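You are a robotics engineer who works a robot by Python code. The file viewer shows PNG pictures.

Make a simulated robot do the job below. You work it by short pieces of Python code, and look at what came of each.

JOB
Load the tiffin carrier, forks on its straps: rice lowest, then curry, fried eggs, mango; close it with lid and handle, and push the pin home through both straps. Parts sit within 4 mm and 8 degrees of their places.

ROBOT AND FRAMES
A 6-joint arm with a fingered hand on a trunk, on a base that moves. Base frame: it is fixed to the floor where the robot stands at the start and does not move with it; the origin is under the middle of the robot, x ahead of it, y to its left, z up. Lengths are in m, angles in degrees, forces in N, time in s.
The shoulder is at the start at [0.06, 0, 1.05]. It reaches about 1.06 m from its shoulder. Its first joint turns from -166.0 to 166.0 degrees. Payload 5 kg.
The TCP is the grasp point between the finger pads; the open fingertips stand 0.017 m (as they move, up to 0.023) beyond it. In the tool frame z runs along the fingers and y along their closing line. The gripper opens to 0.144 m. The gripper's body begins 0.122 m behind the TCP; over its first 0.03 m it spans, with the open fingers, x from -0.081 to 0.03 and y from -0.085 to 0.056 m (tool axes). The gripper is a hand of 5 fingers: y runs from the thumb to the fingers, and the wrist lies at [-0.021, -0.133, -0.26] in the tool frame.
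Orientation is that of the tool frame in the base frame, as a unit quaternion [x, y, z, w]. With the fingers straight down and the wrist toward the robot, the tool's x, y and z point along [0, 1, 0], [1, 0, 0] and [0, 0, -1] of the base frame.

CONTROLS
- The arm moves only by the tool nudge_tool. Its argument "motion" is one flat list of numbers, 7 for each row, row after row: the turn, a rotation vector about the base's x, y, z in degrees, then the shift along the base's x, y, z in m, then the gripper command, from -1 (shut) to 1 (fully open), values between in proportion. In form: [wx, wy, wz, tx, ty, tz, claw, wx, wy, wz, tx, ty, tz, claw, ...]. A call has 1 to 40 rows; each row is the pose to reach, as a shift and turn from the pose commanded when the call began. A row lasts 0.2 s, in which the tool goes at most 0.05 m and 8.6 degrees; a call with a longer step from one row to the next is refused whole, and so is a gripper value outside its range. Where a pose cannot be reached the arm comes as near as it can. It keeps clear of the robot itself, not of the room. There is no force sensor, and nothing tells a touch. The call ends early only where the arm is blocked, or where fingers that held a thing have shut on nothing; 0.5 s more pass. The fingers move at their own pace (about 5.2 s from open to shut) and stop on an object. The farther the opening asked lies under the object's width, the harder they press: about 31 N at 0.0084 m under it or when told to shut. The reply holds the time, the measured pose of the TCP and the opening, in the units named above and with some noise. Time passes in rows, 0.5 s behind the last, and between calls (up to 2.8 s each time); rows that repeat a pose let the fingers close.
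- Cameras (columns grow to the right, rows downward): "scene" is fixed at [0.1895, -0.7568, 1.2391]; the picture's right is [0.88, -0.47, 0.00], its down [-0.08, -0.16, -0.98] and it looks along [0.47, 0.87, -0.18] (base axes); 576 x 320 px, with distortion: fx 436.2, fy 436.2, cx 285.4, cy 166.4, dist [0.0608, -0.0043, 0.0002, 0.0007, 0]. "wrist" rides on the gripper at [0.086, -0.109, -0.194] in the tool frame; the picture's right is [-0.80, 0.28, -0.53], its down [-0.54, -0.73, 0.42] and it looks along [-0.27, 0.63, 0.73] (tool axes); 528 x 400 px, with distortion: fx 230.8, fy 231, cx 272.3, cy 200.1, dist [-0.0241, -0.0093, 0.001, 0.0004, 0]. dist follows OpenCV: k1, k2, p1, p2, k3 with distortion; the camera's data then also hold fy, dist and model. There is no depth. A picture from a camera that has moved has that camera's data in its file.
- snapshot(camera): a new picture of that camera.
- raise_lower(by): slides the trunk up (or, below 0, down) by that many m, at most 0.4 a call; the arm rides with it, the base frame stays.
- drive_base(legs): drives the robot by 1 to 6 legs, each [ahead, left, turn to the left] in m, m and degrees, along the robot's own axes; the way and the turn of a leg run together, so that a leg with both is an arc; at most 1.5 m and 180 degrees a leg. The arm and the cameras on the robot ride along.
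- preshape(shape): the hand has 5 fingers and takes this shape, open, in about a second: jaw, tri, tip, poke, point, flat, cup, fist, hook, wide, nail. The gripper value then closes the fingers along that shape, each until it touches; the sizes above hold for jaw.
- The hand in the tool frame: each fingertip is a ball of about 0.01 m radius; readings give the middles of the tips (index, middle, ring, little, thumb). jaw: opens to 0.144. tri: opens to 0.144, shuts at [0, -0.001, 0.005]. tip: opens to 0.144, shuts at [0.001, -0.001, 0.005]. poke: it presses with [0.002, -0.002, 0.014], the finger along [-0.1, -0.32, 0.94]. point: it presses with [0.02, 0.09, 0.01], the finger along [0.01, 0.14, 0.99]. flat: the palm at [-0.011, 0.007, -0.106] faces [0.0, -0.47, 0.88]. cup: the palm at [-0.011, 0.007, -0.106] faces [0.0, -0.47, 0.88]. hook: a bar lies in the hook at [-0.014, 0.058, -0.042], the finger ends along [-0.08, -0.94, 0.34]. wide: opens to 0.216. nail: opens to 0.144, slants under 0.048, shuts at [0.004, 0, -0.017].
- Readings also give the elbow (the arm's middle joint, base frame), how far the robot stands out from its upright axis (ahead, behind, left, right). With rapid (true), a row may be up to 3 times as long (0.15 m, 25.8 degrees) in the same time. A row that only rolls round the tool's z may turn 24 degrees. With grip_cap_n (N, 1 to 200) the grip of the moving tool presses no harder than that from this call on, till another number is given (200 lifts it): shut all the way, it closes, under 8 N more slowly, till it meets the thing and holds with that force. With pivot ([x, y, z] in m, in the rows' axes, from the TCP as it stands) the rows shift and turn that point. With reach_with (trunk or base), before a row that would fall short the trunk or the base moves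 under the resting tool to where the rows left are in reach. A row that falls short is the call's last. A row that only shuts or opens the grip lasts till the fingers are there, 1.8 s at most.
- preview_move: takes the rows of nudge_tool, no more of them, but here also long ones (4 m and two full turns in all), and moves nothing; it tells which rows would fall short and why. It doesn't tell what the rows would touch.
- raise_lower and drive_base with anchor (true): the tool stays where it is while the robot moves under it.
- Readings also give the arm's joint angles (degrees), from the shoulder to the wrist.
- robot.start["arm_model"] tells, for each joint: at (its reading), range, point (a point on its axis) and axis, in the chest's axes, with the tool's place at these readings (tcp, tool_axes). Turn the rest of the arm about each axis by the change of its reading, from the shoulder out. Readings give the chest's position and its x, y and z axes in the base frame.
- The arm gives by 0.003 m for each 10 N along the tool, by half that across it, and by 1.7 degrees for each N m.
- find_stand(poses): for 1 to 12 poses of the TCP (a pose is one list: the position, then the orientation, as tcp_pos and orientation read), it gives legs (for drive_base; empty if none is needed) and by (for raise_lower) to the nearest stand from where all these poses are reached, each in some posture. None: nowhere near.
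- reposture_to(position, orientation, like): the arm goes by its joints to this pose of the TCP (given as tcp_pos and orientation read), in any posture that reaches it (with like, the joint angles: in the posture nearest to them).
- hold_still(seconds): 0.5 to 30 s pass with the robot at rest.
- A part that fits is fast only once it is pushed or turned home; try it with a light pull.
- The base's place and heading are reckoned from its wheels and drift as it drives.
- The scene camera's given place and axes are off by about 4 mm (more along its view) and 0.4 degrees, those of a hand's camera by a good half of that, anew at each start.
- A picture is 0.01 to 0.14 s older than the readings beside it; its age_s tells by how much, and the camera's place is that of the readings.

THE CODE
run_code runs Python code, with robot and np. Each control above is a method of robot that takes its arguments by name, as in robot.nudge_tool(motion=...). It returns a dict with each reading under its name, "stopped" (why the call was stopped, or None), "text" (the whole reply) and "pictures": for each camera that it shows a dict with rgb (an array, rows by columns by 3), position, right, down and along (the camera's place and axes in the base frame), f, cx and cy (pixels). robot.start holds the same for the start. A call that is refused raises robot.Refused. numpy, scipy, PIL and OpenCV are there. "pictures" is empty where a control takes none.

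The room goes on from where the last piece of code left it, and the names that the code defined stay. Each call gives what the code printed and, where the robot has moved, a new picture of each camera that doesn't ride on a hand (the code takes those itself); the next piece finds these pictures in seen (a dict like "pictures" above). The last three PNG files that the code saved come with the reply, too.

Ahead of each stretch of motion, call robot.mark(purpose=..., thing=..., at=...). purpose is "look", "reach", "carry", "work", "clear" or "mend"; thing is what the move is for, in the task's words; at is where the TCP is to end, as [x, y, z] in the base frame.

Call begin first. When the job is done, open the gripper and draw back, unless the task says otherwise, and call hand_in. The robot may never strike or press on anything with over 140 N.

Request:
begin()

```text
The code runs in /workdir/runs/start0.
t: 0.0
tcp_pos: [0.4216, -0.2927, 1.2001]
orientation: [0.707, 0.707, 0.0, -0.001]
finger_gap: 0.1438
shape: jaw
fingertips: [[0.0092, 0.0808, 0.0048], [-0.0163, 0.0817, 0.0059], [-0.0389, 0.0828, 0.0001], [-0.0608, 0.0793, -0.0258], [-0.0004, -0.0827, 0.003]]
joint angles: [54.1, -9.4, 0.0, 97.2, 6.5, 84.5, -83.2]
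elbow: [0.0482, 0.0157, 1.4053]
trunk travel left (down, up): [-0.459, 0.131]
robot x, y, heading: [-0.0001, 0.0009, 0.2]
stands out: [0.529, 0.319, 0.319, 0.383]
chest position: [0.0005, 0.0005, 1.0496]
chest axes: [[1.0, 0.0, -0.0002], [0.0, 1.0, 0.0003], [0.0002, -0.0003, 1.0]]
at 0 s; pictures: scene
```

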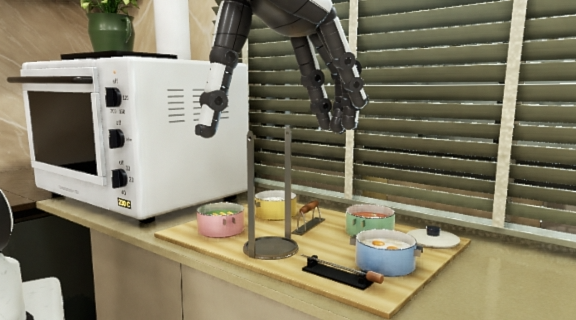

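```python
from PIL import Image
import cv2, json
print({k:v for k,v in robot.start.items() if k not in('pictures',)})
s=robot.snapshot(camera='scene'); w=robot.snapshot(camera='wrist')
print(s['text']); print(w['text'])
S0=s['pictures']['scene']; W0=w['pictures']['wrist']
print({k:v for k,v in S0.items() if k!='rgb'}); print({k:v for k,v in W0.items() if k!='rgb'})
Image.fromarray(S0['rgb']).crop((140,100,480,320)).resize((1700,1100),Image.LANCZOS).save('s0.png')
Image.fromarray(W0['rgb']).resize((1584,1200),Image.LANCZOS).save('w0.png')
```

```text
{'stopped': None, 'text': 't: 0.0\ntcp_pos: [0.4216, -0.2927, 1.2001]\norientation: [0.707, 0.707, 0.0, -0.001]\nfinger_gap: 0.1438\nshape: jaw\nfingertips: [[0.0092, 0.0808, 0.0048], [-0.0163, 0.0817, 0.0059], [-0.0389, 0.0828, 0.0001], [-0.0608, 0.0793, -0.0258], [-0.0004, -0.0827, 0.003]]\njoint angles: [54.1, -9.4, 0.0, 97.2, 6.5, 84.5, -83.2]\nelbow: [0.0482, 0.0157, 1.4053]\ntrunk travel left (down, up): [-0.459, 0.131]\nrobot x, y, heading: [-0.0001, 0.0009, 0.2]\nstands out: [0.529, 0.319, 0.319, 0.383]\nchest position: [0.0005, 0.0005, 1.0496]\nchest axes: [[1.0, 0.0, -0.0002], [0.0, 1.0, 0.0003], [0.0002, -0.0003, 1.0]]', 't': 0.0, 'tcp_pos': [0.4216, -0.2927, 1.2001], 'orientation': [0.707, 0.707, 0.0, -0.001], 'finger_gap': 0.1438, 'shape': 'jaw', 'fingertips': [[0.0092, 0.0808, 0.0048], [-0.0163, 0.0817, 0.0059], [-0.0389, 0.0828, 0.0001], [-0.0608, 0.0793, -0.0258], [-0.0004, -0.0827, 0.003]], 'joint angles': [54.1, -9.4, 0.0, 97.2, 6.5, 84.5, -83.2], 'elbow': [0.0482, 0.0157, 1.4053], 'trunk travel left (down, up)': [-0.459, 0.131], 'robot x, y, heading': [-0.0001, 0.0009, 0.2], 'stands out': [0.529, 0.319, 0.319, 0.383], 'chest position': [0.0005, 0.0005, 1.0496], 'chest axes': [[1.0, 0.0, -0.0002], [0.0, 1.0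, 0.0003], [0.0002, -0.0003, 1.0]], 'arm_model': {'at': [54.1, -9.45, 0.0, 97.2, 6.53, 84.55, -83.18], 'range': [[-164.0, 164.0], [-84.0, 118.0], [0.0, 0.0], [2.0, 147.0], [-164.0, 164.0], [-164.0, 164.0], [-172.0, 172.0]], 'point': [[0.0598, 0.0002, -0.1714], [0.0597, 0.0003, 0.0003], [0.0495, 0.0144, 0.1049], [0.0482, 0.0161, 0.3556], [0.1243, -0.0889, 0.3999], [0.2877, -0.3147, 0.4109], [0.3298, -0.3147, 0.3551]], 'axis': [[0.0002, -0.0003, -1.0], [0.8101, 0.5863, 0.0], [0.0, 0.0, 0.0], [0.8101, 0.5863, 0.0], [0.5859, -0.8094, 0.0396], [0.9877, 0.1027, 0.1182], [0.602, -0.0004, -0.7985]], 'slides': [False, False, False, False, False, False, False], 'tcp': [0.4211, -0.2935, 0.1508], 'tool_axes': [[0.0002, 1.0, -0.0003], [1.0, -0.0002, 0.0002], [0.0002, -0.0003, -1.0]]}}
taken
taken
{'position': array([ 0.1895, -0.7568,  1.2391]), 'right': array([ 0.8801, -0.4748,  0.    ]), 'down': array([-0.0838, -0.1554, -0.9843]), 'along': array([ 0.4673,  0.8663, -0.1766]), 'f': 436.2, 'cx': 285.4, 'cy': 166.4, 'fy': 436.2, 'dist': array([ 0.0608, -0.0043,  0.0002,  0.0007,  0.    ]), 'model': 'radial', 'age_s': 0.017}
{'position': array([ 0.3131, -0.2072,  1.3925]), 'right': array([ 0.2838, -0.7967,  0.5336]), 'down': array([-0.7258, -0.5421, -0.4234]), 'along': array([ 0.6266, -0.2671, -0.7321]), 'f': 230.8, 'cx': 272.3, 'cy': 200.1, 'fy': 231.0, 'dist': array([-0.0241, -0.0093,  0.001 ,  0.0004,  0.    ]), 'model': 'radial', 'age_s': 0.018}
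at 0 s; pictures: s0.png, w0.png
```

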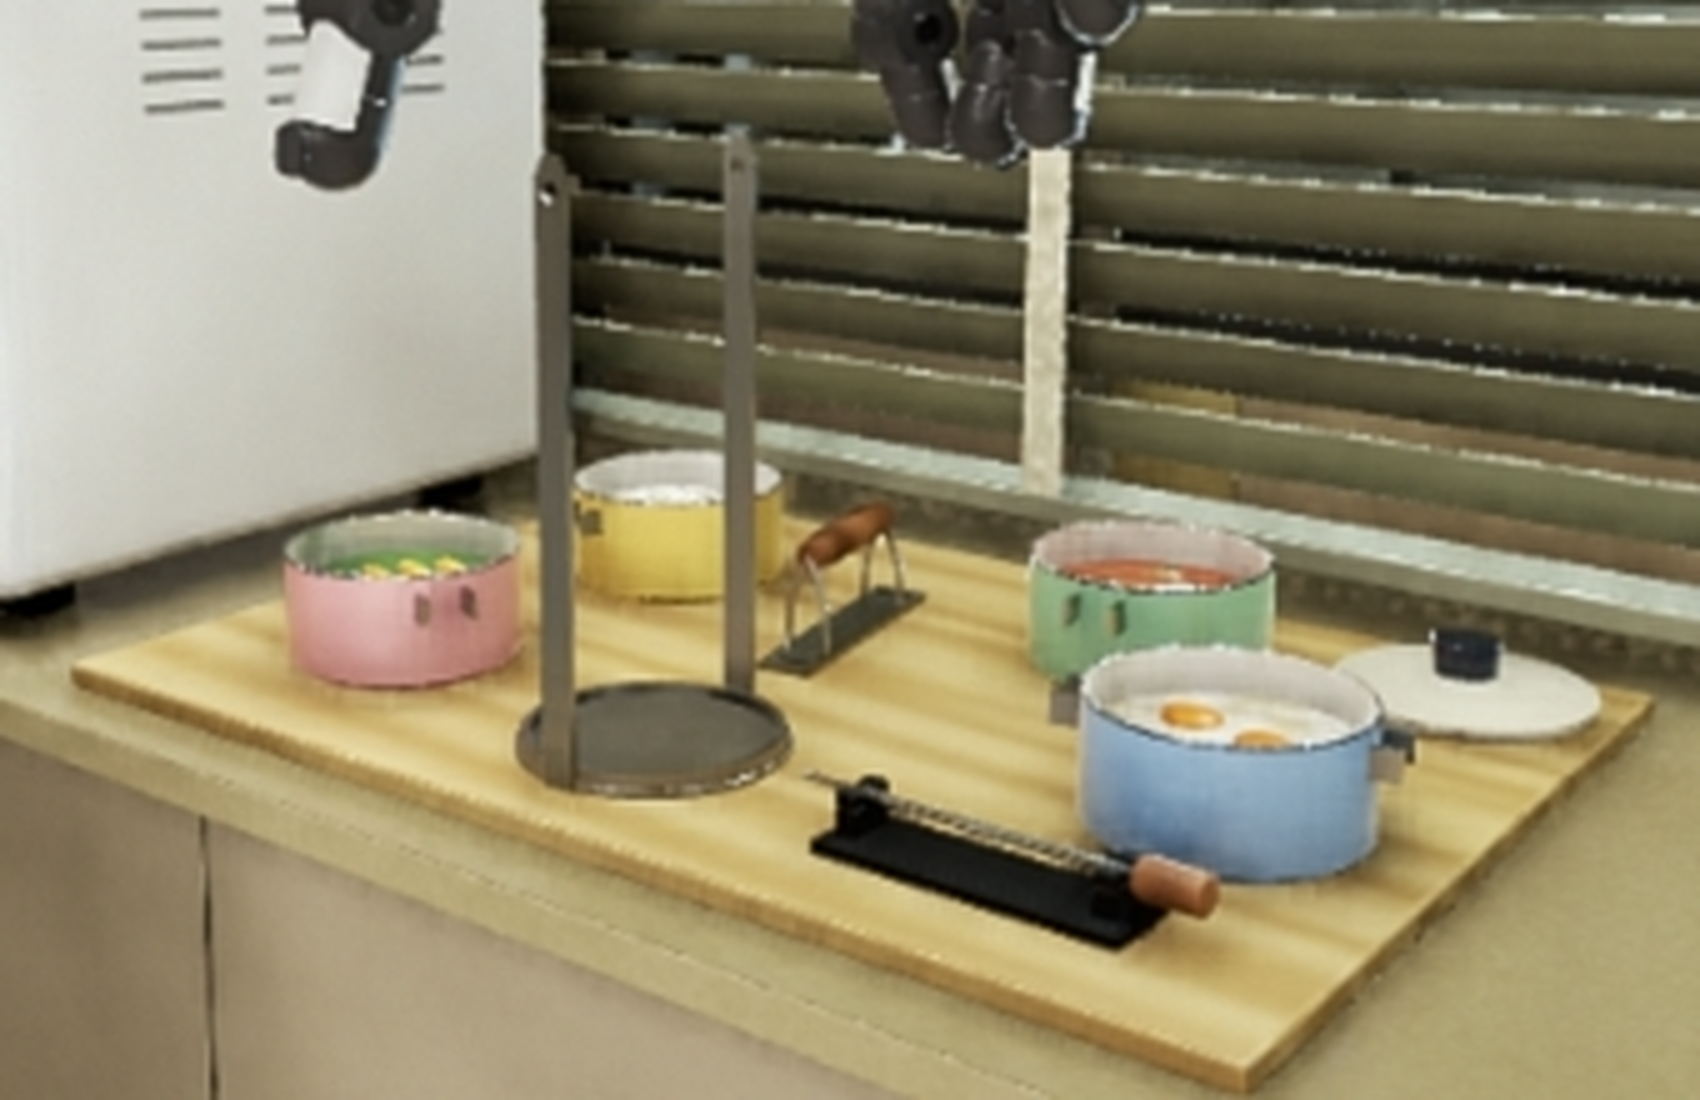

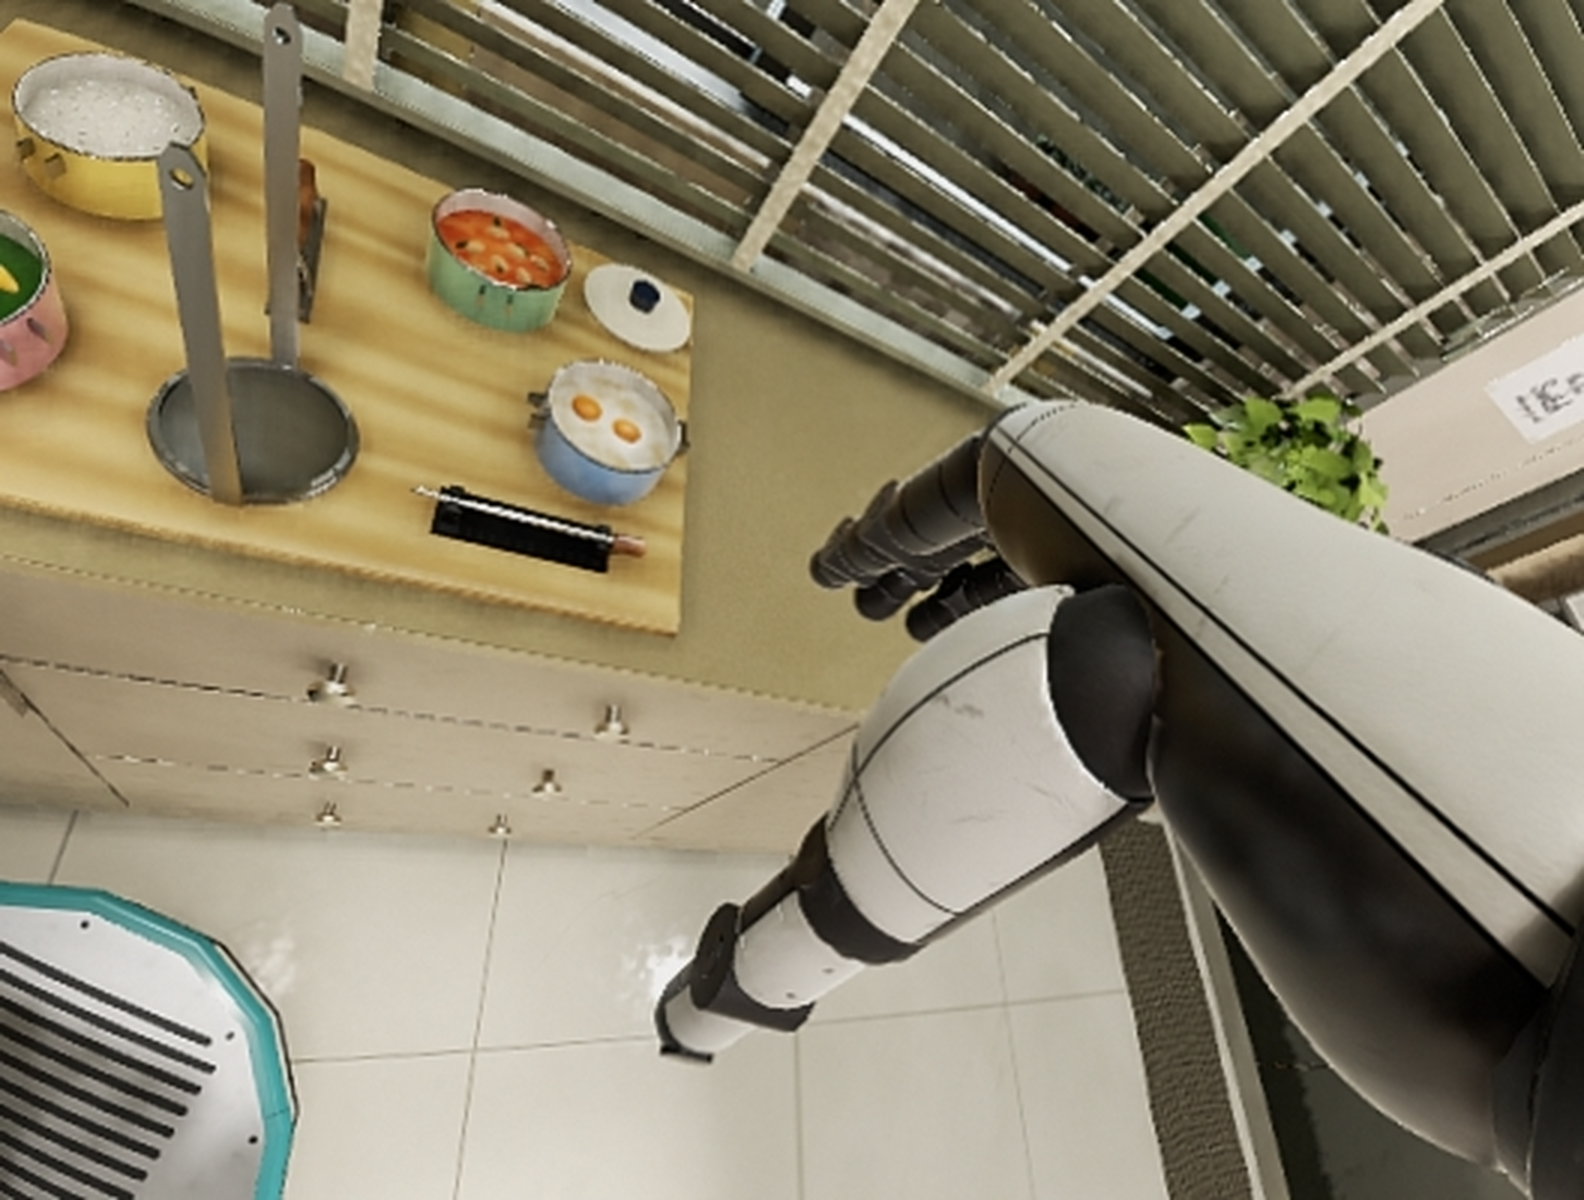

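```python
from scipy.spatial.transform import Rotation as Rot
from scipy.optimize import least_squares
from PIL import ImageDraw
def avg(cam,n=8):
    ps=[robot.snapshot(camera=cam)['pictures'][cam] for i in range(n)]
    P=dict(ps[-1]); P['rgbf']=np.mean([p['rgb'].astype(float) for p in ps],0); P['rgb']=np.clip(P['rgbf']+.5,0,255).astype(np.uint8)
    for k in('position','right','down','along'): P[k]=np.mean([p[k] for p in ps],0)
    P['std']=np.std([p['rgb'].astype(float) for p in ps],0).mean(); P['pstd']=np.std([p['position'] for p in ps],0)
    return P
def KR(P):
    K=np.array([[P['f'],0,P['cx']],[0,P['fy'],P['cy']],[0,0,1.]])
    R=np.array([P['right'],P['down'],P['along']]); u,_,vt=np.linalg.svd(R); return K,u@vt
def proj(P,X):
    X=np.asarray(X,float); sh=X.shape[:-1]
    K,R=KR(P); c=(X.reshape(-1,3)-P['position'])@R.T
    x=c[:,0]/c[:,2]; y=c[:,1]/c[:,2]; k1,k2,p1,p2,k3=P['dist']; r2=x*x+y*y
    d=1+k1*r2+k2*r2*r2
    xd=x*d+2*p1*x*y+p2*(r2+2*x*x); yd=y*d+p1*(r2+2*y*y)+2*p2*x*y
    return np.stack([K[0,0]*xd+K[0,2],K[1,1]*yd+K[1,2]],-1).reshape(sh+(2,))
def ray(P,uv):
    K,R=KR(P); n=cv2.undistortPointsIter(np.array(uv,float).reshape(-1,1,2),K,np.array(P['dist']),None,None,(3,100,1e-10)).reshape(-1,2)
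    d=np.c_[n,np.ones(len(n))]@R; d/=np.linalg.norm(d,axis=1)[:,None]
    return d if np.ndim(uv)>1 else d[0]
def onz(P,uv,z):
    d=ray(P,uv); return P['position']+d*((z-P['position'][2])/d[...,2])[...,None]
def tri(*obs):
    A=np.zeros((3,3)); b=np.zeros(3)
    for P,uv in obs:
        d=ray(P,uv); M=np.eye(3)-np.outer(d,d); A+=M; b+=M@P['position']
    X=np.linalg.solve(A,b)
    return X,[np.round(proj(P,X)-uv,1) for P,uv in obs]
def zoom(P,box,name=None,k=None,pts=None,lines=None,grid=10,gamma=1):
    x0,y0,x1,y1=[int(b) for b in box]
    if k is None: k=int(min(1500/(x1-x0),1100/(y1-y0)))
    a=P['rgb']
    if gamma!=1: a=(255*(P.get('rgbf',a)/255.)**gamma).astype(np.uint8)
    im=Image.fromarray(a).crop((x0,y0,x1,y1)).resize(((x1-x0)*k,(y1-y0)*k),Image.BICUBIC)
    d=ImageDraw.Draw(im); T=lambda u,v:((u+.5-x0)*k,(v+.5-y0)*k)
    if grid:
        for u in range(-(-x0//grid)*grid,x1,grid):
            d.line([T(u,y0-.5),(T(u,0)[0],8)],fill=(255,255,0)); d.text((T(u,0)[0]+2,8),str(u),fill=(255,0,255))
            for v in range(-(-y0//grid)*grid,y1,grid):
                x,y=T(u,v); d.ellipse([x-1,y-1,x+1,y+1],fill=(0,255,255))
        for v in range(-(-y0//grid)*grid,y1,grid):
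            d.line([T(x0-.5,v),(8,T(0,v)[1])],fill=(255,255,0)); d.text((10,T(0,v)[1]-5),str(v),fill=(255,0,255))
    if pts is not None:
        for u,v in proj(P,np.array(pts).reshape(-1,3)):
            x,y=T(u,v); d.ellipse([x-2,y-2,x+2,y+2],fill=(255,0,0))
    if lines is not None:
        for L in lines:
            d.line([T(u,v) for u,v in proj(P,np.array(L))],fill=(255,0,0),width=1)
    if name: im.save(name)
    return im
S0=avg('scene',12); W0=avg('wrist',12)
print(S0['std'],W0['std'],W0['pstd'],W0['position'])
zoom(S0,(180,115,340,270),'a.png'); zoom(S0,(290,190,480,320),'b.png'); zoom(W0,(0,0,240,220),'c.png')
```

```text
0.7160659781524327 4.767482578249538 [0.00000000e+00 2.77555756e-17 0.00000000e+00] [ 0.3131 -0.2072  1.3925]
at 0 s; pictures: a.png, b.png, c.png
```

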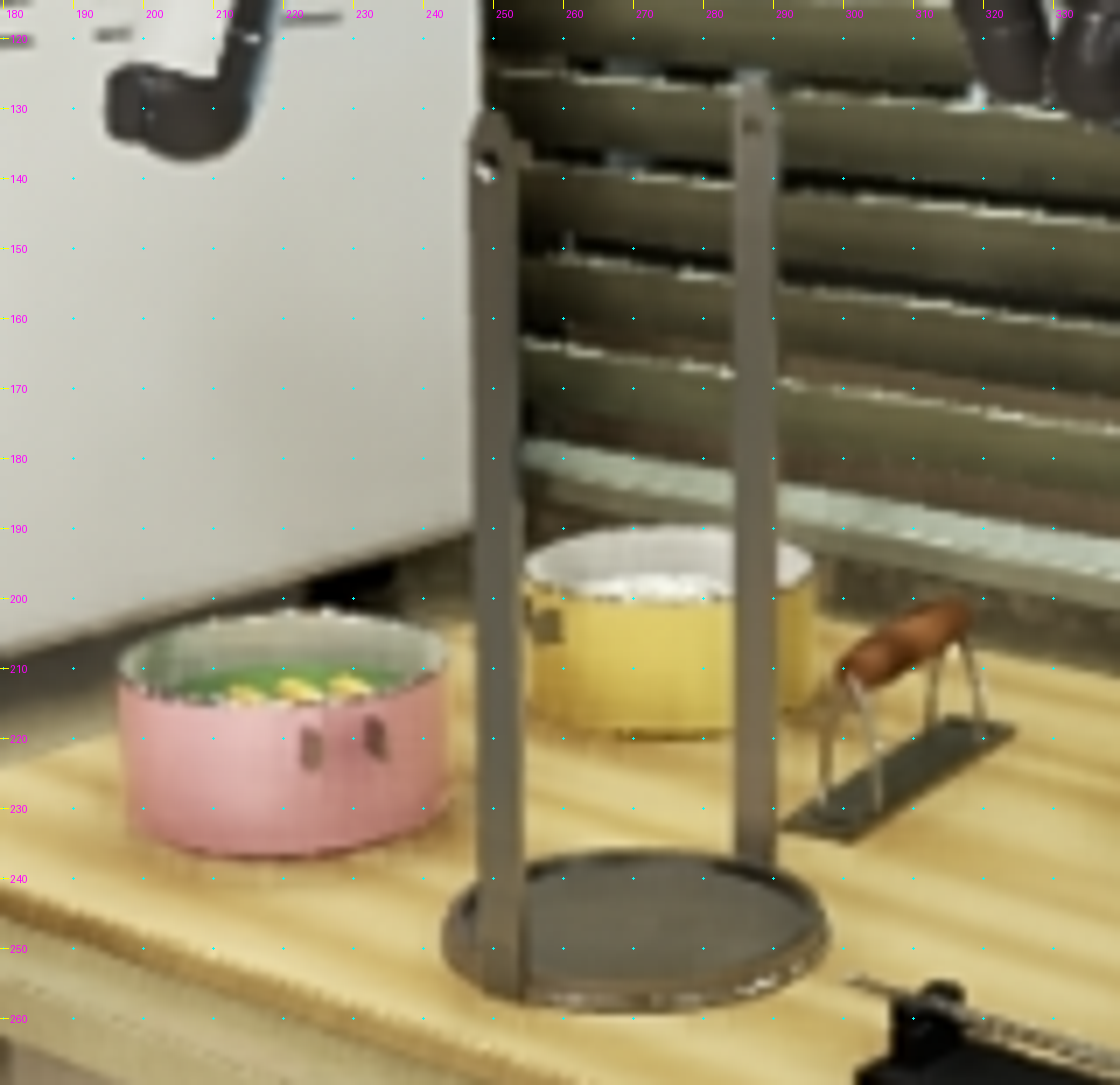

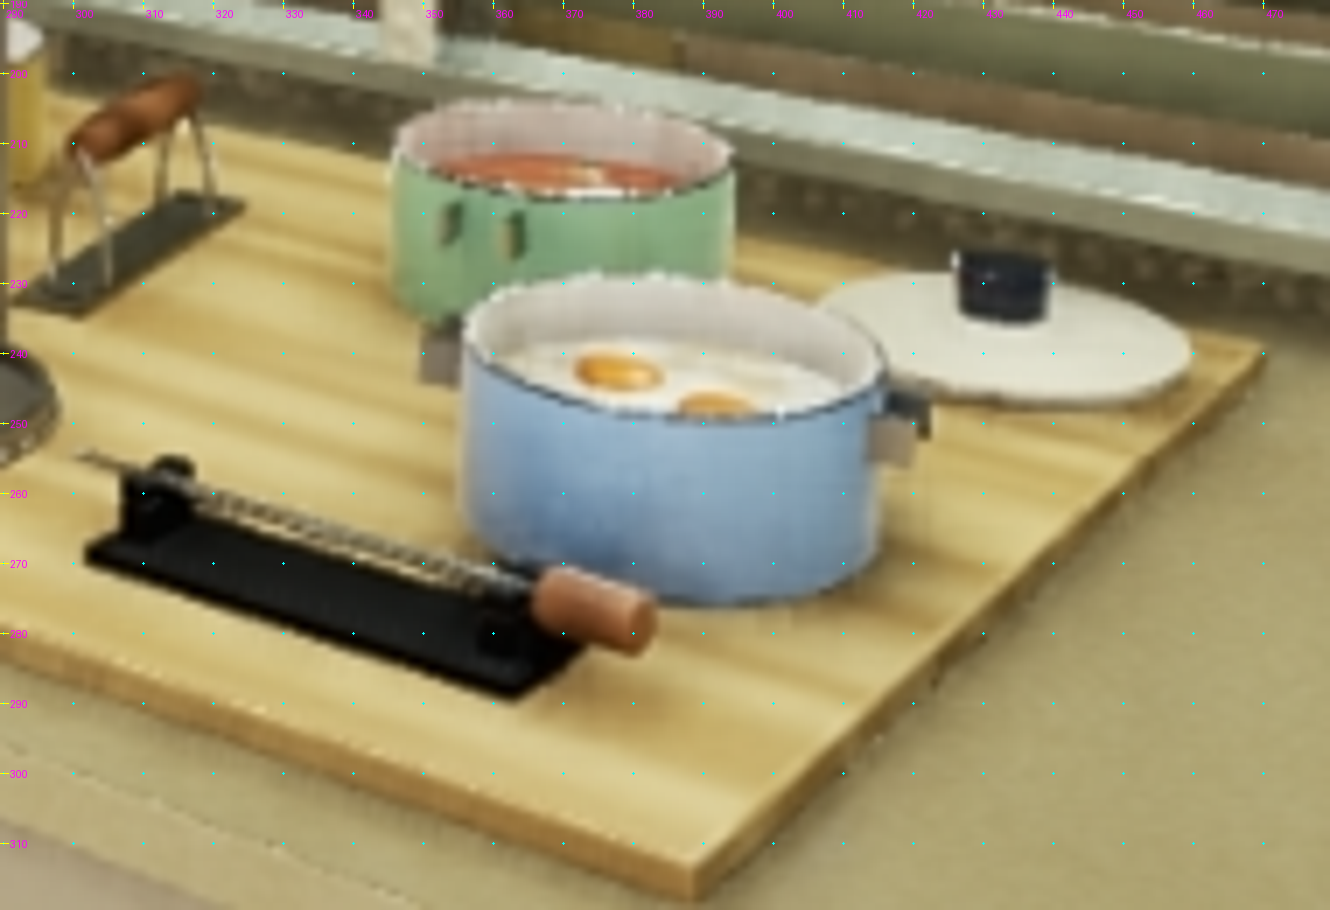

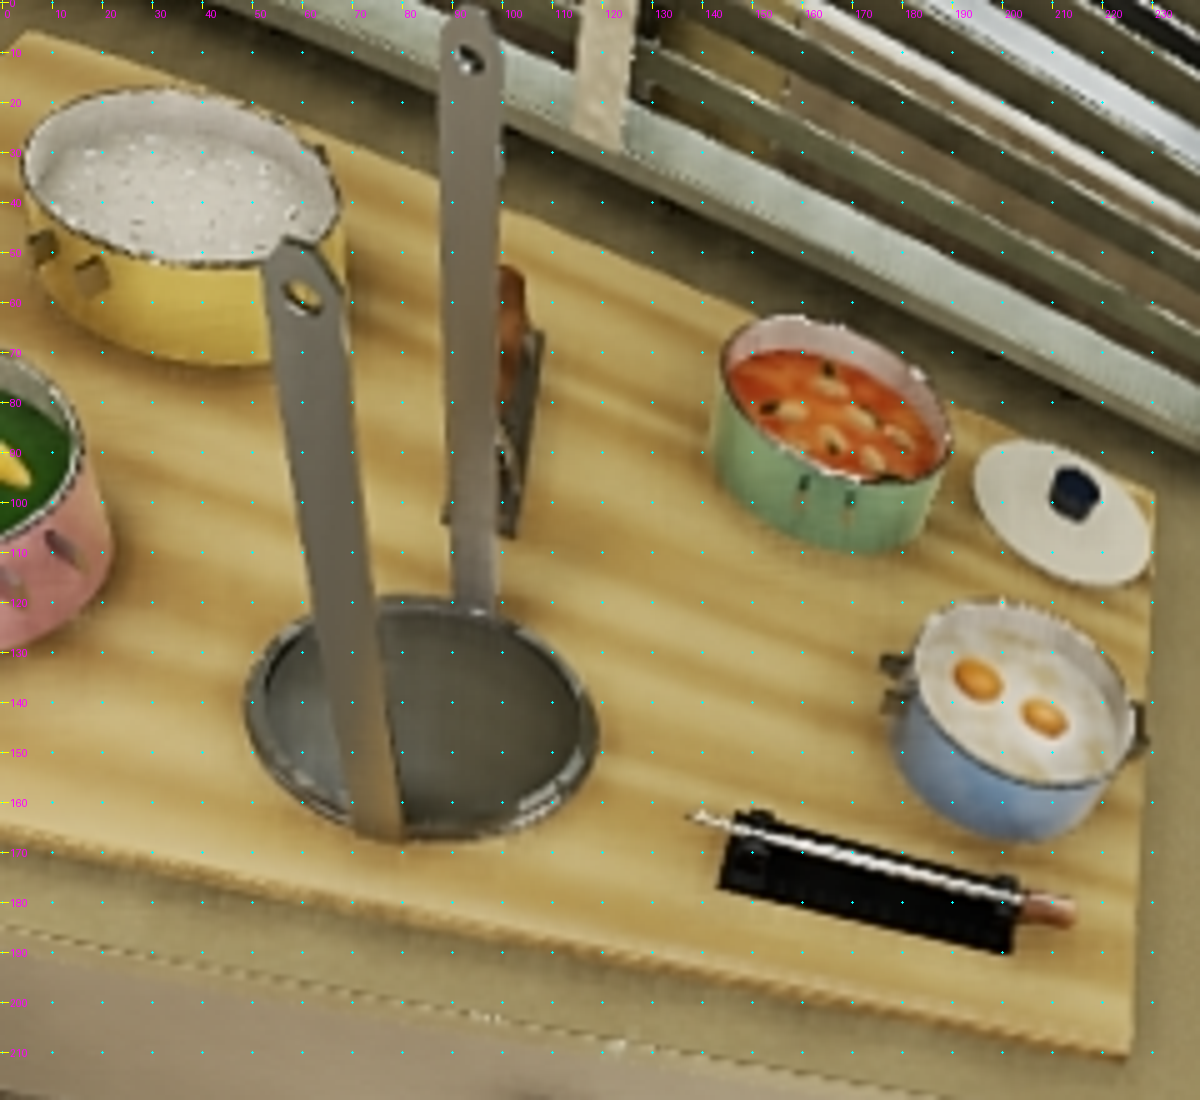

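```python
np.set_printoptions(precision=4,suppress=True,linewidth=160)
pairs={'holeN':((249.2,137.8),(60,59)),'holeF':((287.1,132.2),(93.2,11)),
'topN':((249.5,130.3),(58.2,47.5)),'topF':((287.3,124.5),(93.2,1.5)),
'boardNR':((388.6,313),(225.7,209.5)),'boardFR':((470.5,239),(230.7,97.5)),
'pintip':((300.5,254.7),(137,162.5)),'pinend':((381.3,278.5),(214.3,182)),
'knobtop':((432.7,226.7),(214.7,96.5)),'yolk':((378,242.5),(195,135.5)),
'restNL':((301.7,268.5),(143,176.5)),'restNR':((363,288.5),(202,190)),
'base':((270.2,246.5),(83.8,142.8)),'yellow':((275,194.7),(35.5,35)),'green':((370,211),(166.7,79.3)),'blue':((386,239),(204.2,138.3)),
'handleNR':((301,234.3),(102.3,107)),'handleFR':((324.6,218.8),(108.3,66.3)),'handleNL':((291,232.6),(87.7,103.7)),
}
G={}
for k,(a,b) in pairs.items():
    X,r=tri((S0,a),(W0,b)); G[k]=X; print(k,X,r)
```

```text
holeN [0.5229 0.0102 1.1447] [array([-0.7,  0.3]), array([ 1.2, -0.6])]
holeF [0.6309 0.0575 1.1456] [array([-0.8,  0.6]), array([ 1.3, -0.8])]
topN [0.524  0.0117 1.1587] [array([-0.9,  0.4]), array([ 1.5, -0.8])]
topF [0.6293 0.0555 1.1614] [array([-1.2,  0.9]), array([ 2. , -1.2])]
boardNR [ 0.625  -0.2813  0.8983] [array([-0.4,  0.2]), array([ 0.2, -0.2])]
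boardFR [ 1.0097 -0.1149  0.8997] [array([-0.6,  0.6]), array([ 0.5, -0.3])]
pintip [ 0.5933 -0.0658  0.9217] [array([-0.9,  0.4]), array([ 0.8, -0.5])]
pinend [ 0.6606 -0.2212  0.9217] [array([-0.7,  0.5]), array([ 0.5, -0.3])]
knobtop [ 0.9201 -0.0859  0.9327] [array([-1.1,  1. ]), array([ 0.9, -0.6])]
yolk [ 0.7376 -0.1196  0.9384] [array([-1.1,  0.8]), array([ 0.8, -0.6])]
restNL [ 0.5818 -0.0896  0.905 ] [array([-1. ,  0.5]), array([ 0.9, -0.6])]
restNR [ 0.6333 -0.2076  0.9042] [array([-0.7,  0.4]), array([ 0.5, -0.4])]
base [0.5771 0.0366 0.9069] [array([-1.6,  0.6]), array([ 1.7, -0.9])]
yellow [0.6954 0.2444 0.9607] [array([-1. ,  0.5]), array([ 1.3, -0.7])]
green [0.8302 0.0204 0.9536] [array([-1.2,  1. ]), array([ 1.2, -0.8])]
blue [ 0.7357 -0.143   0.9526] [array([-1.5,  1.1]), array([ 1.2, -0.8])]
handleNR [0.6773 0.0761 0.9057] [array([-0.9,  0.5]), array([ 1. , -0.6])]
handleFR [0.7929 0.152  0.9057] [array([-0.6,  0.4]), array([ 0.7, -0.4])]
handleNL [0.6637 0.0997 0.9049] [array([-1. ,  0.5]), array([ 1.1, -0.6])]
at 0 s; pictures: none, as the robot has not moved
```

```python
st=robot.start
p0=np.array(st['tcp_pos']); R0=Rot.from_quat(st['orientation']).as_matrix()
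tips=np.array(st['fingertips'])@R0.T+p0
def boxl(a,b):
    import itertools
    L=[]
    for ax in range(3):
        o=[i for i in range(3) if i!=ax]
        for s,t in itertools.product((0,1),(0,1)):
            p=np.zeros(3);q=np.zeros(3);p[ax]=a[ax];q[ax]=b[ax]
            p[o[0]]=q[o[0]]=(a,b)[s][o[0]];p[o[1]]=q[o[1]]=(a,b)[t][o[1]]
            L.append(np.linspace(p,q,10))
    return L
L=[l@R0.T+p0 for l in boxl([-.081,-.085,-.152],[.03,.056,-.122])]
zoom(S0,(170,0,400,150),'a.png',pts=np.r_[tips,[p0]],lines=L,gamma=.6)
zoom(W0,(200,100,528,400),'b.png',pts=np.r_[tips,[p0]],gamma=.7,grid=20)
```

```text
at 0 s; pictures: a.png, b.png
```

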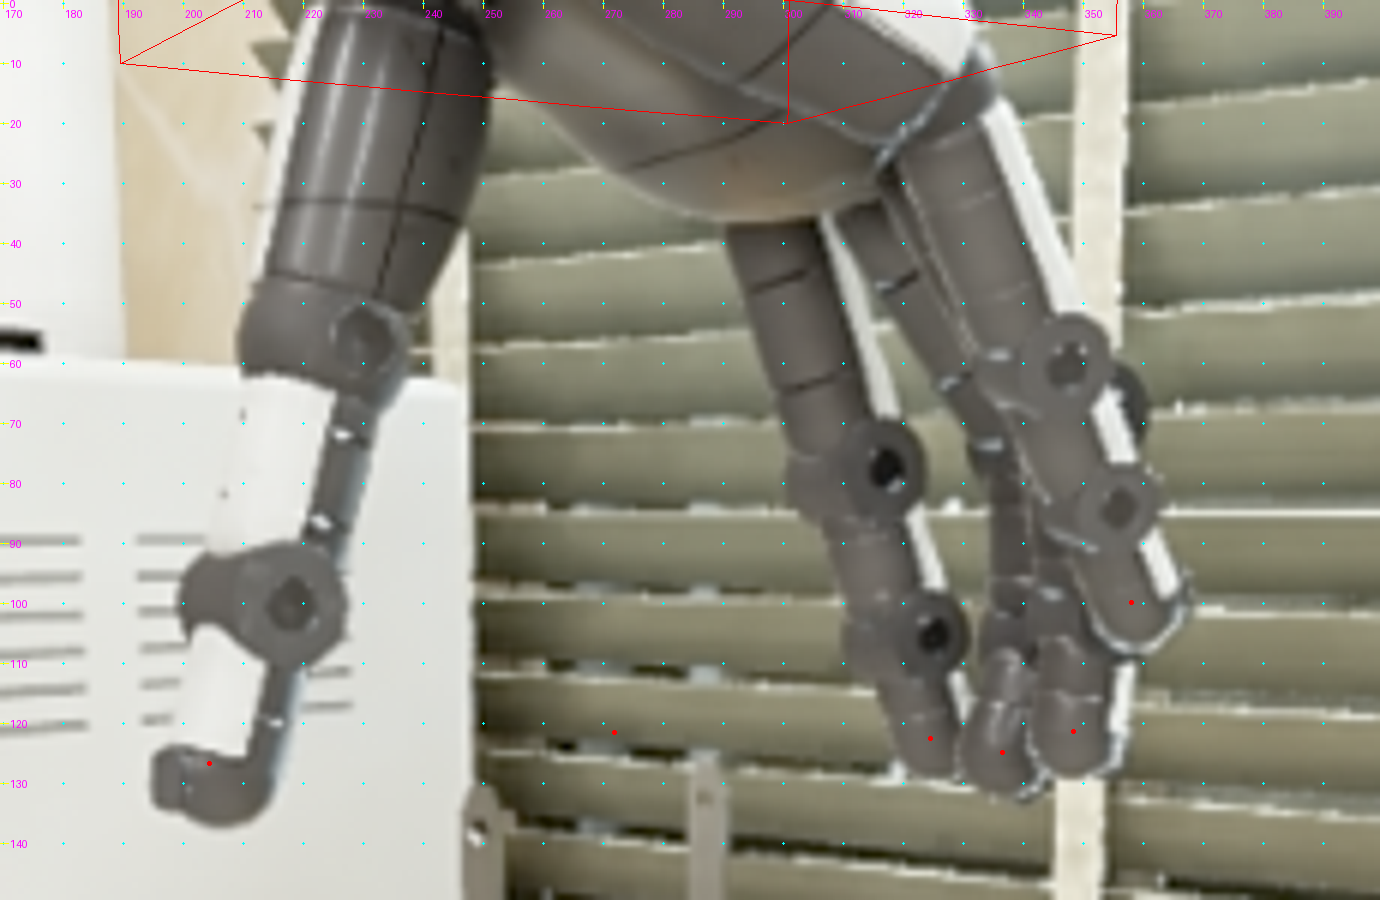

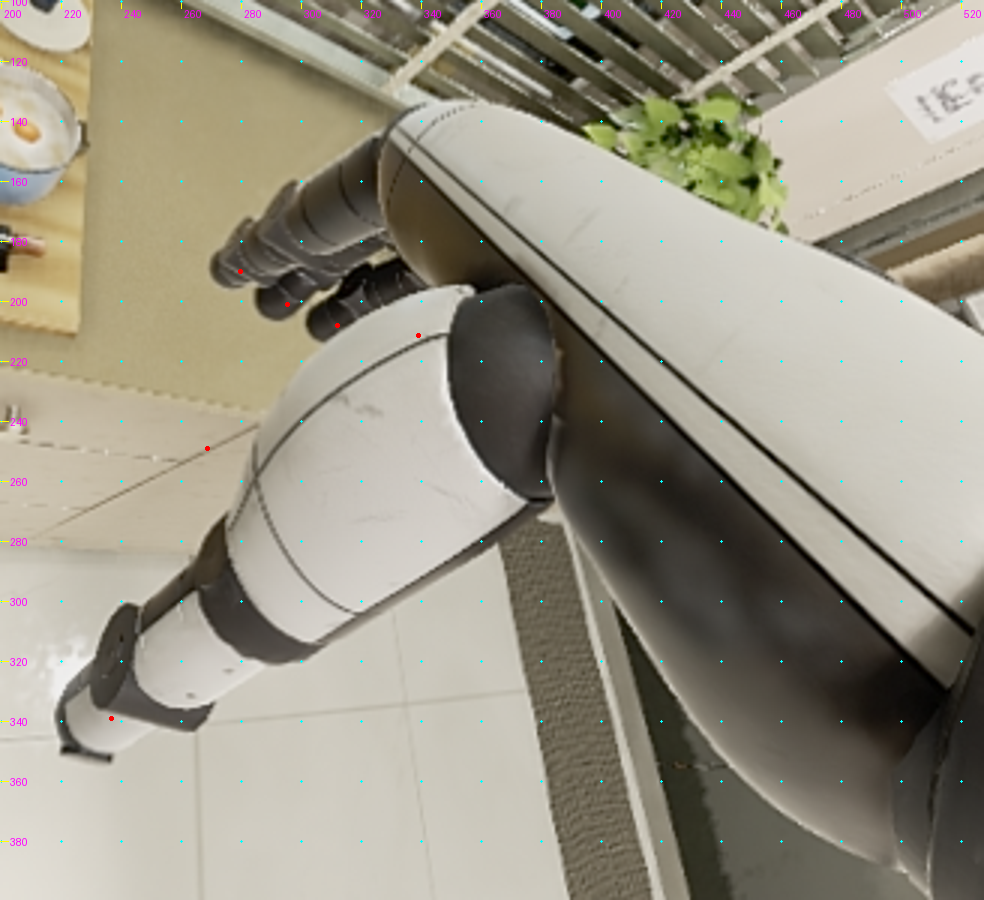

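```python
def circ(c,r,z,n=60,a0=0,a1=360):
    a=np.radians(np.linspace(a0,a1,n)); return np.c_[c[0]+r*np.cos(a),c[1]+r*np.sin(a),np.full(n,z)]
def adj(P,x):
    Q=dict(P); K,R=KR(P); R=R@Rot.from_rotvec(x[:3]).as_matrix().T
    Q['right'],Q['down'],Q['along']=R; Q['position']=P['position']+x[3:6]; return Q
def f(x):
    S=adj(S0,x[:6]); W=adj(W0,x[6:12]); r=[]
    for k,(a,b) in pairs.items():
        X,_=tri((S,a),(W,b)); r+=list((proj(S,X)-a)/.4)+list((proj(W,X)-b)/.4)
    return np.r_[r,x[:3]/np.radians(.3),x[3:6]/.003,x[6:9]/np.radians(.17),x[9:12]/.0018]
o=least_squares(f,np.zeros(12),x_scale=.003); print(np.degrees(o.x[:3]),o.x[3:6],np.degrees(o.x[6:9]),o.x[9:],o.cost)
S=adj(S0,o.x[:6]); W=adj(W0,o.x[6:])
for k,(a,b) in pairs.items():
    X,r=tri((S,a),(W,b)); G[k]=X; print(k,X,r)
for n,fs in {'yellow':[(W,(8,49)),(W,(18,55))],'green':[(S,(353.5,221.3)),(S,(362.7,223)),(W,(160,98)),(W,(169.5,101))],'pink':[(S,(224,221.5)),(S,(233.2,220)),(W,(12,109.5))],'blue':[(W,(178,132.5)),(W,(178,139.5)),(W,(227,143)),(W,(226,149)),(S,(417,252.5)),(S,(419.5,248.5)),(S,(352.5,241))]}.items():
    print(n,[onz(P,uv,.942)[:2] for P,uv in fs])
G['pink']=onz(S,(220,208.3),.955); print(G['pink'])
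L=[]
for n in('yellow','green','blue','pink'):
    L+=[circ(G[n],.0545,.955),circ(G[n],.0545,.901)]
L+=[circ(G['base'],.059,.908)]
zoom(S,(180,180,440,290),'a.png',lines=L); zoom(W,(0,0,240,220),'c.png',lines=L)
```

```text
[-0.1836  0.1609  0.203 ] [ 0.0008 -0.0002  0.0001] [ 0.0628 -0.0454 -0.0906] [-0.0003  0.0001 -0.    ] 14.00285351930222
holeN [0.5235 0.0129 1.1419] [array([ 0.2, -0.1]), array([-0.4,  0.2])]
holeF [0.6316 0.06   1.143 ] [array([ 0.1, -0.1]), array([-0.2,  0.1])]
topN [0.5247 0.0144 1.156 ] [array([ 0.1, -0. ]), array([-0.1,  0.1])]
topF [0.63   0.058  1.1589] [array([-0.3,  0.2]), array([ 0.5, -0.3])]
boardNR [ 0.6248 -0.281   0.896 ] [array([ 0.5, -0.3]), array([-0.3,  0.2])]
boardFR [ 1.0089 -0.1143  0.8977] [array([ 0.3, -0.3]), array([-0.2,  0.2])]
pintip [ 0.5937 -0.0641  0.9183] [array([ 0., -0.]), array([-0.,  0.])]
pinend [ 0.6606 -0.2206  0.9194] [array([ 0.2, -0.1]), array([-0.1,  0.1])]
knobtop [ 0.9199 -0.0851  0.9304] [array([-0.1,  0.1]), array([ 0.1, -0.1])]
yolk [ 0.7377 -0.1186  0.9358] [array([-0.1,  0.1]), array([ 0.1, -0.1])]
restNL [ 0.5821 -0.0881  0.9016] [array([-0.1,  0.1]), array([ 0.1, -0.1])]
restNR [ 0.6333 -0.207   0.9016] [array([ 0.1, -0.1]), array([-0.1,  0.1])]
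base [0.5778 0.0395 0.9026] [array([-0.6,  0.2]), array([ 0.6, -0.4])]
yellow [0.6974 0.2499 0.9558] [array([ 0.1, -0. ]), array([-0.1,  0. ])]
green [0.8307 0.0221 0.9506] [array([-0.3,  0.2]), array([ 0.2, -0.2])]
blue [ 0.7357 -0.1421  0.9501] [array([-0.6,  0.4]), array([ 0.5, -0.3])]
handleNR [0.6783 0.0791 0.9016] [array([ 0.1, -0. ]), array([-0.1,  0.1])]
handleFR [0.7942 0.1553 0.9016] [array([ 0.4, -0.2]), array([-0.4,  0.2])]
handleNL [0.6649 0.1031 0.9005] [array([-0.,  0.]), array([ 0., -0.])]
yellow [array([0.6392, 0.2587]), array([0.6406, 0.2358])]
green [array([ 0.7668, -0.001 ]), array([ 0.7772, -0.0204]), array([ 0.7683, -0.0005]), array([ 0.779 , -0.0199])]
pink [array([0.5114, 0.1346]), array([0.5335, 0.1351]), array([0.5357, 0.1409])]
blue [array([ 0.7082, -0.0867]), array([ 0.6901, -0.0976]), array([ 0.7755, -0.1924]), array([ 0.755 , -0.1992]), array([ 0.7558, -0.2039]), array([ 0.7744, -0.1913]), array([ 0.6886, -0.102 ])]
[0.5248 0.1971 0.955 ]
at 0 s; pictures: a.png, c.png
```

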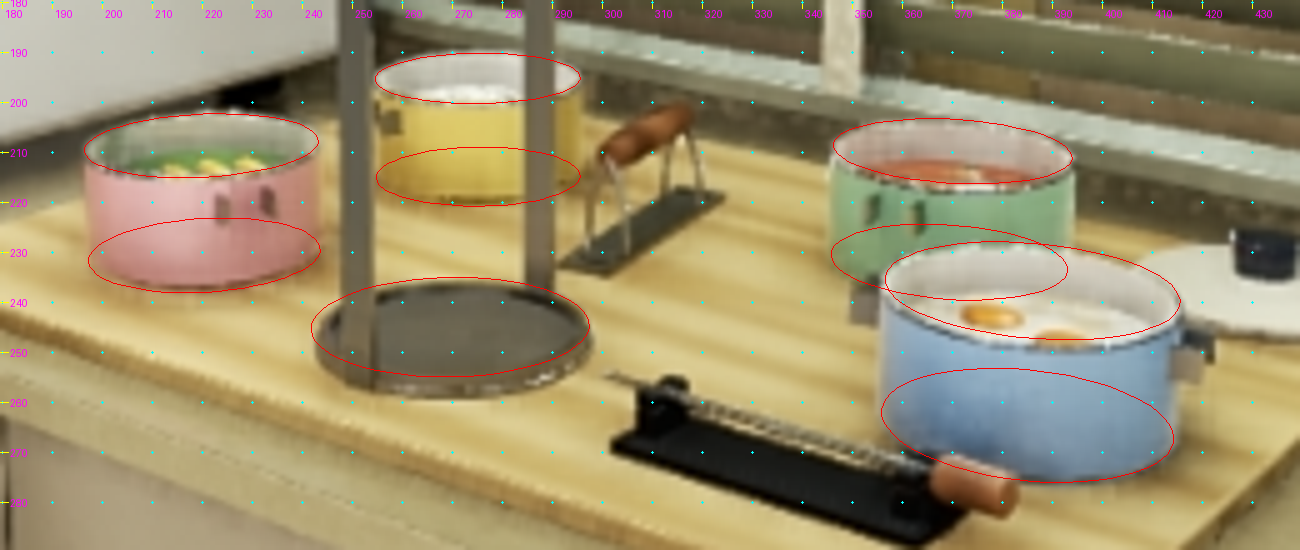

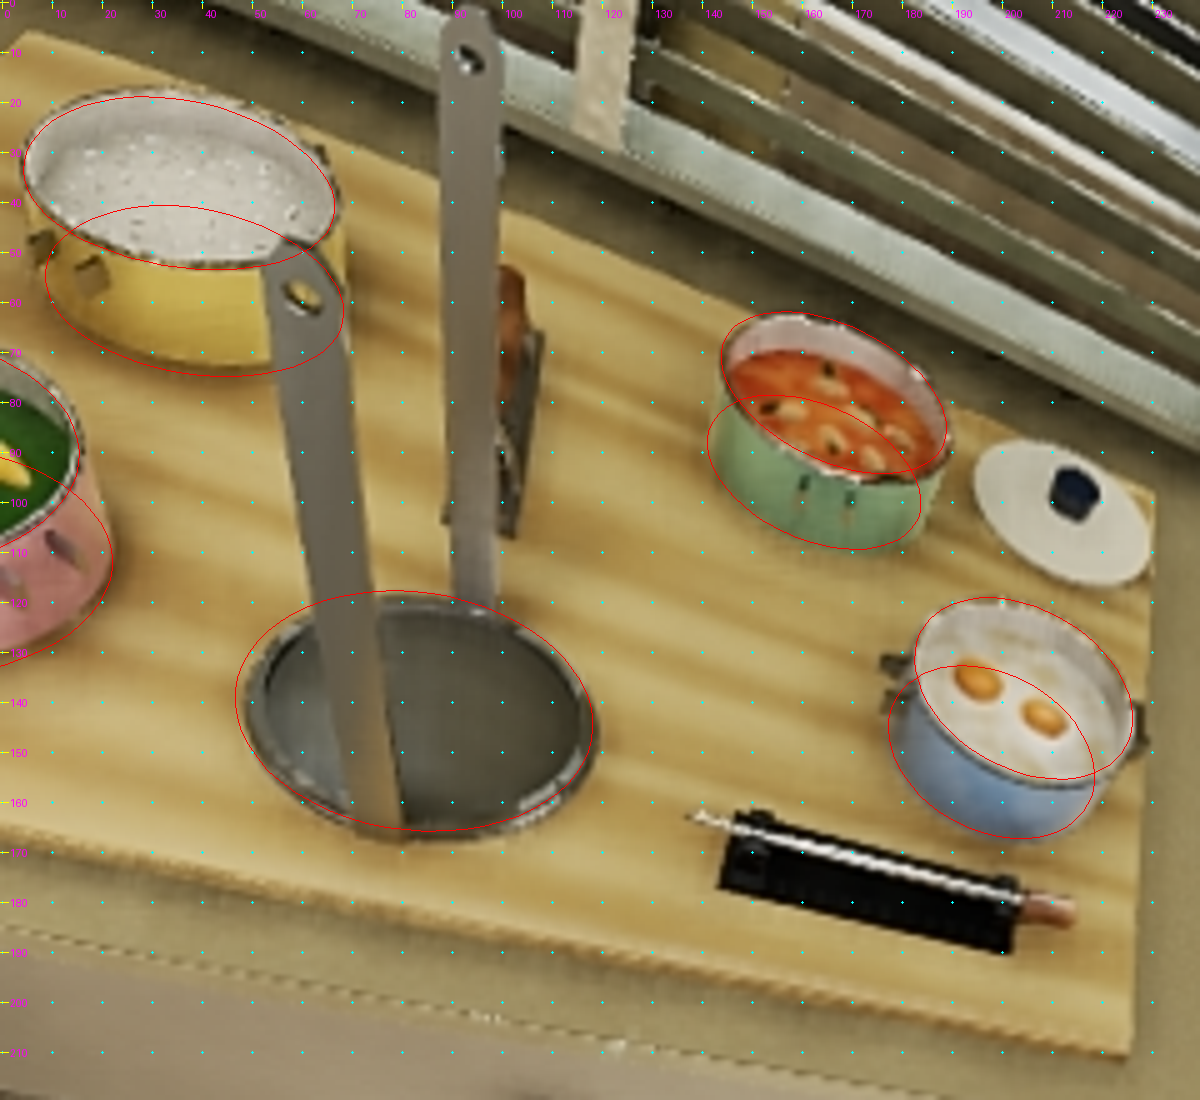

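```python
AM=robot.start['arm_model']
def fk(q,chest=np.array([.0005,.0005,1.0496])):
    R=np.eye(3); t=np.zeros(3); pts=[]; axs=[]
    for i in range(7):
        a=np.array(AM['axis'][i]); p=np.array(AM['point'][i])
        pts.append(R@p+t+chest); axs.append(R@a)
        if np.linalg.norm(a)<.5: continue
        r=Rot.from_rotvec(a/np.linalg.norm(a)*np.radians(q[i]-AM['at'][i])).as_matrix()
        t=t+R@(p-r@p); R=R@r
    return R@np.array(AM['tcp'])+t+chest, R@np.array(AM['tool_axes']).T, np.array(pts), np.array(axs)
def ik(p,R,q0,chest=np.array([.0005,.0005,1.0496])):
    def f(q):
        a,b,_,_=fk(q,chest); return np.r_[a-p,.3*Rot.from_matrix(b@R.T).as_rotvec(),1e-6*(q-q0)]
    o=least_squares(f,np.array(q0,float)); return o.x,np.linalg.norm(o.fun[:6])
def ori(yaw,th,roll=0):
    a=np.radians(yaw); t=np.radians(th); fw=np.array([np.cos(a),np.sin(a),0]); up=np.array([0,0,1.])
    z=fw*np.cos(t)-up*np.sin(t); x=fw*np.sin(t)+up*np.cos(t)
    return Rot.from_rotvec(fw*np.radians(roll)).as_matrix()@np.c_[x,np.cross(z,x),z]
q0=np.array(st['joint angles'])
for n,p,R in [('yel',[.692,.248,.943],ori(14,42)),('top',[.573,.035,1.22],ori(34,42)),('low',[.573,.035,.946],ori(34,42)),('green',[.826,.019,.943],ori(40,42))]:
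    q,e=ik(np.array(p),R,q0); P_=fk(q)[2]; print(n,q.round(0),round(e,4),'elbow',P_[3],'wrist',P_[5],'ax',fk(q)[3][5])
    r=robot.preview_move(motion=list(np.degrees(Rot.from_matrix(R@R0.T).as_rotvec()))+list(np.array(p)-p0)+[1]); print(r['text'])
for uv in [(147,225),(232,202)]: print(onz(S,uv,.888))
zoom(S,(0,30,300,260),'a.png',grid=20)
```

```text
yel [-39.  26.  -0. 107. 122. -65.  22.] 0.0 elbow [0.2055 0.1198 1.3521] wrist [0.4583 0.3271 1.1013] ax [0.9602 0.197  0.198 ]
every row is in reach
fingertips at the last pose, as now bent (base frame): [[0.721, 0.171, 0.946], [0.705, 0.166, 0.927], [0.686, 0.16, 0.914], [0.653, 0.155, 0.915], [0.674, 0.328, 0.941]]
top [ -6. -30.   0. 125. -38.  37.  87.] 0.0 elbow [-0.0834 -0.0147  1.3751] wrist [0.3264 0.0294 1.3783] ax [ 0.3762  0.7235 -0.5789]
would fall short: row 1 (row 1: the arm would meet the robot's body; short by 0.203 m and 40.0 degrees; another posture of the arm reaches the last pose; with reach_with the robot looks for a place from which the rows are in reach)
fingertips at the last pose, as now bent (base frame): [[0.626, -0.028, 1.223], [0.613, -0.038, 1.204], [0.597, -0.05, 1.191], [0.568, -0.066, 1.192], [0.528, 0.104, 1.218]]
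low [ -6.  -8.   0. 151.  46. -28.  41.] 0.0 elbow [ 0.0467 -0.0007  1.4055] wrist [0.3264 0.0294 1.1043] ax [ 0.7312  0.682  -0.0154]
would fall short: row 1 (row 1: the arm would meet the robot's body; short by 0.228 m and 37.0 degrees; the last pose is in reach with the trunk moved by -0.1 m; with reach_with the robot looks for a place from which the rows are in reach)
fingertips at the last pose, as now bent (base frame): [[0.626, -0.028, 0.949], [0.613, -0.038, 0.93], [0.597, -0.05, 0.917], [0.568, -0.066, 0.918], [0.528, 0.104, 0.944]]
green [  1.  26.  -0. 106.  22. -12.  49.] 0.0 elbow [ 0.2523 -0.0041  1.3494] wrist [ 0.5813 -0.0123  1.1013] ax [ 0.6033  0.7908 -0.1037]
would fall short: row 1 (row 1: joint 4 at its end (1 is at the shoulder); short by 0.037 m and 5.0 degrees; another posture of the arm reaches the last pose; with reach_with the robot looks for a place from which the rows are in reach)
fingertips at the last pose, as now bent (base frame): [[0.885, -0.038, 0.946], [0.874, -0.049, 0.927], [0.859, -0.063, 0.914], [0.831, -0.082, 0.915], [0.774, 0.083, 0.941]]
[0.3867 0.3642 0.888 ]
[0.6602 0.4715 0.888 ]
at 0 s; pictures: scene, a.png
```

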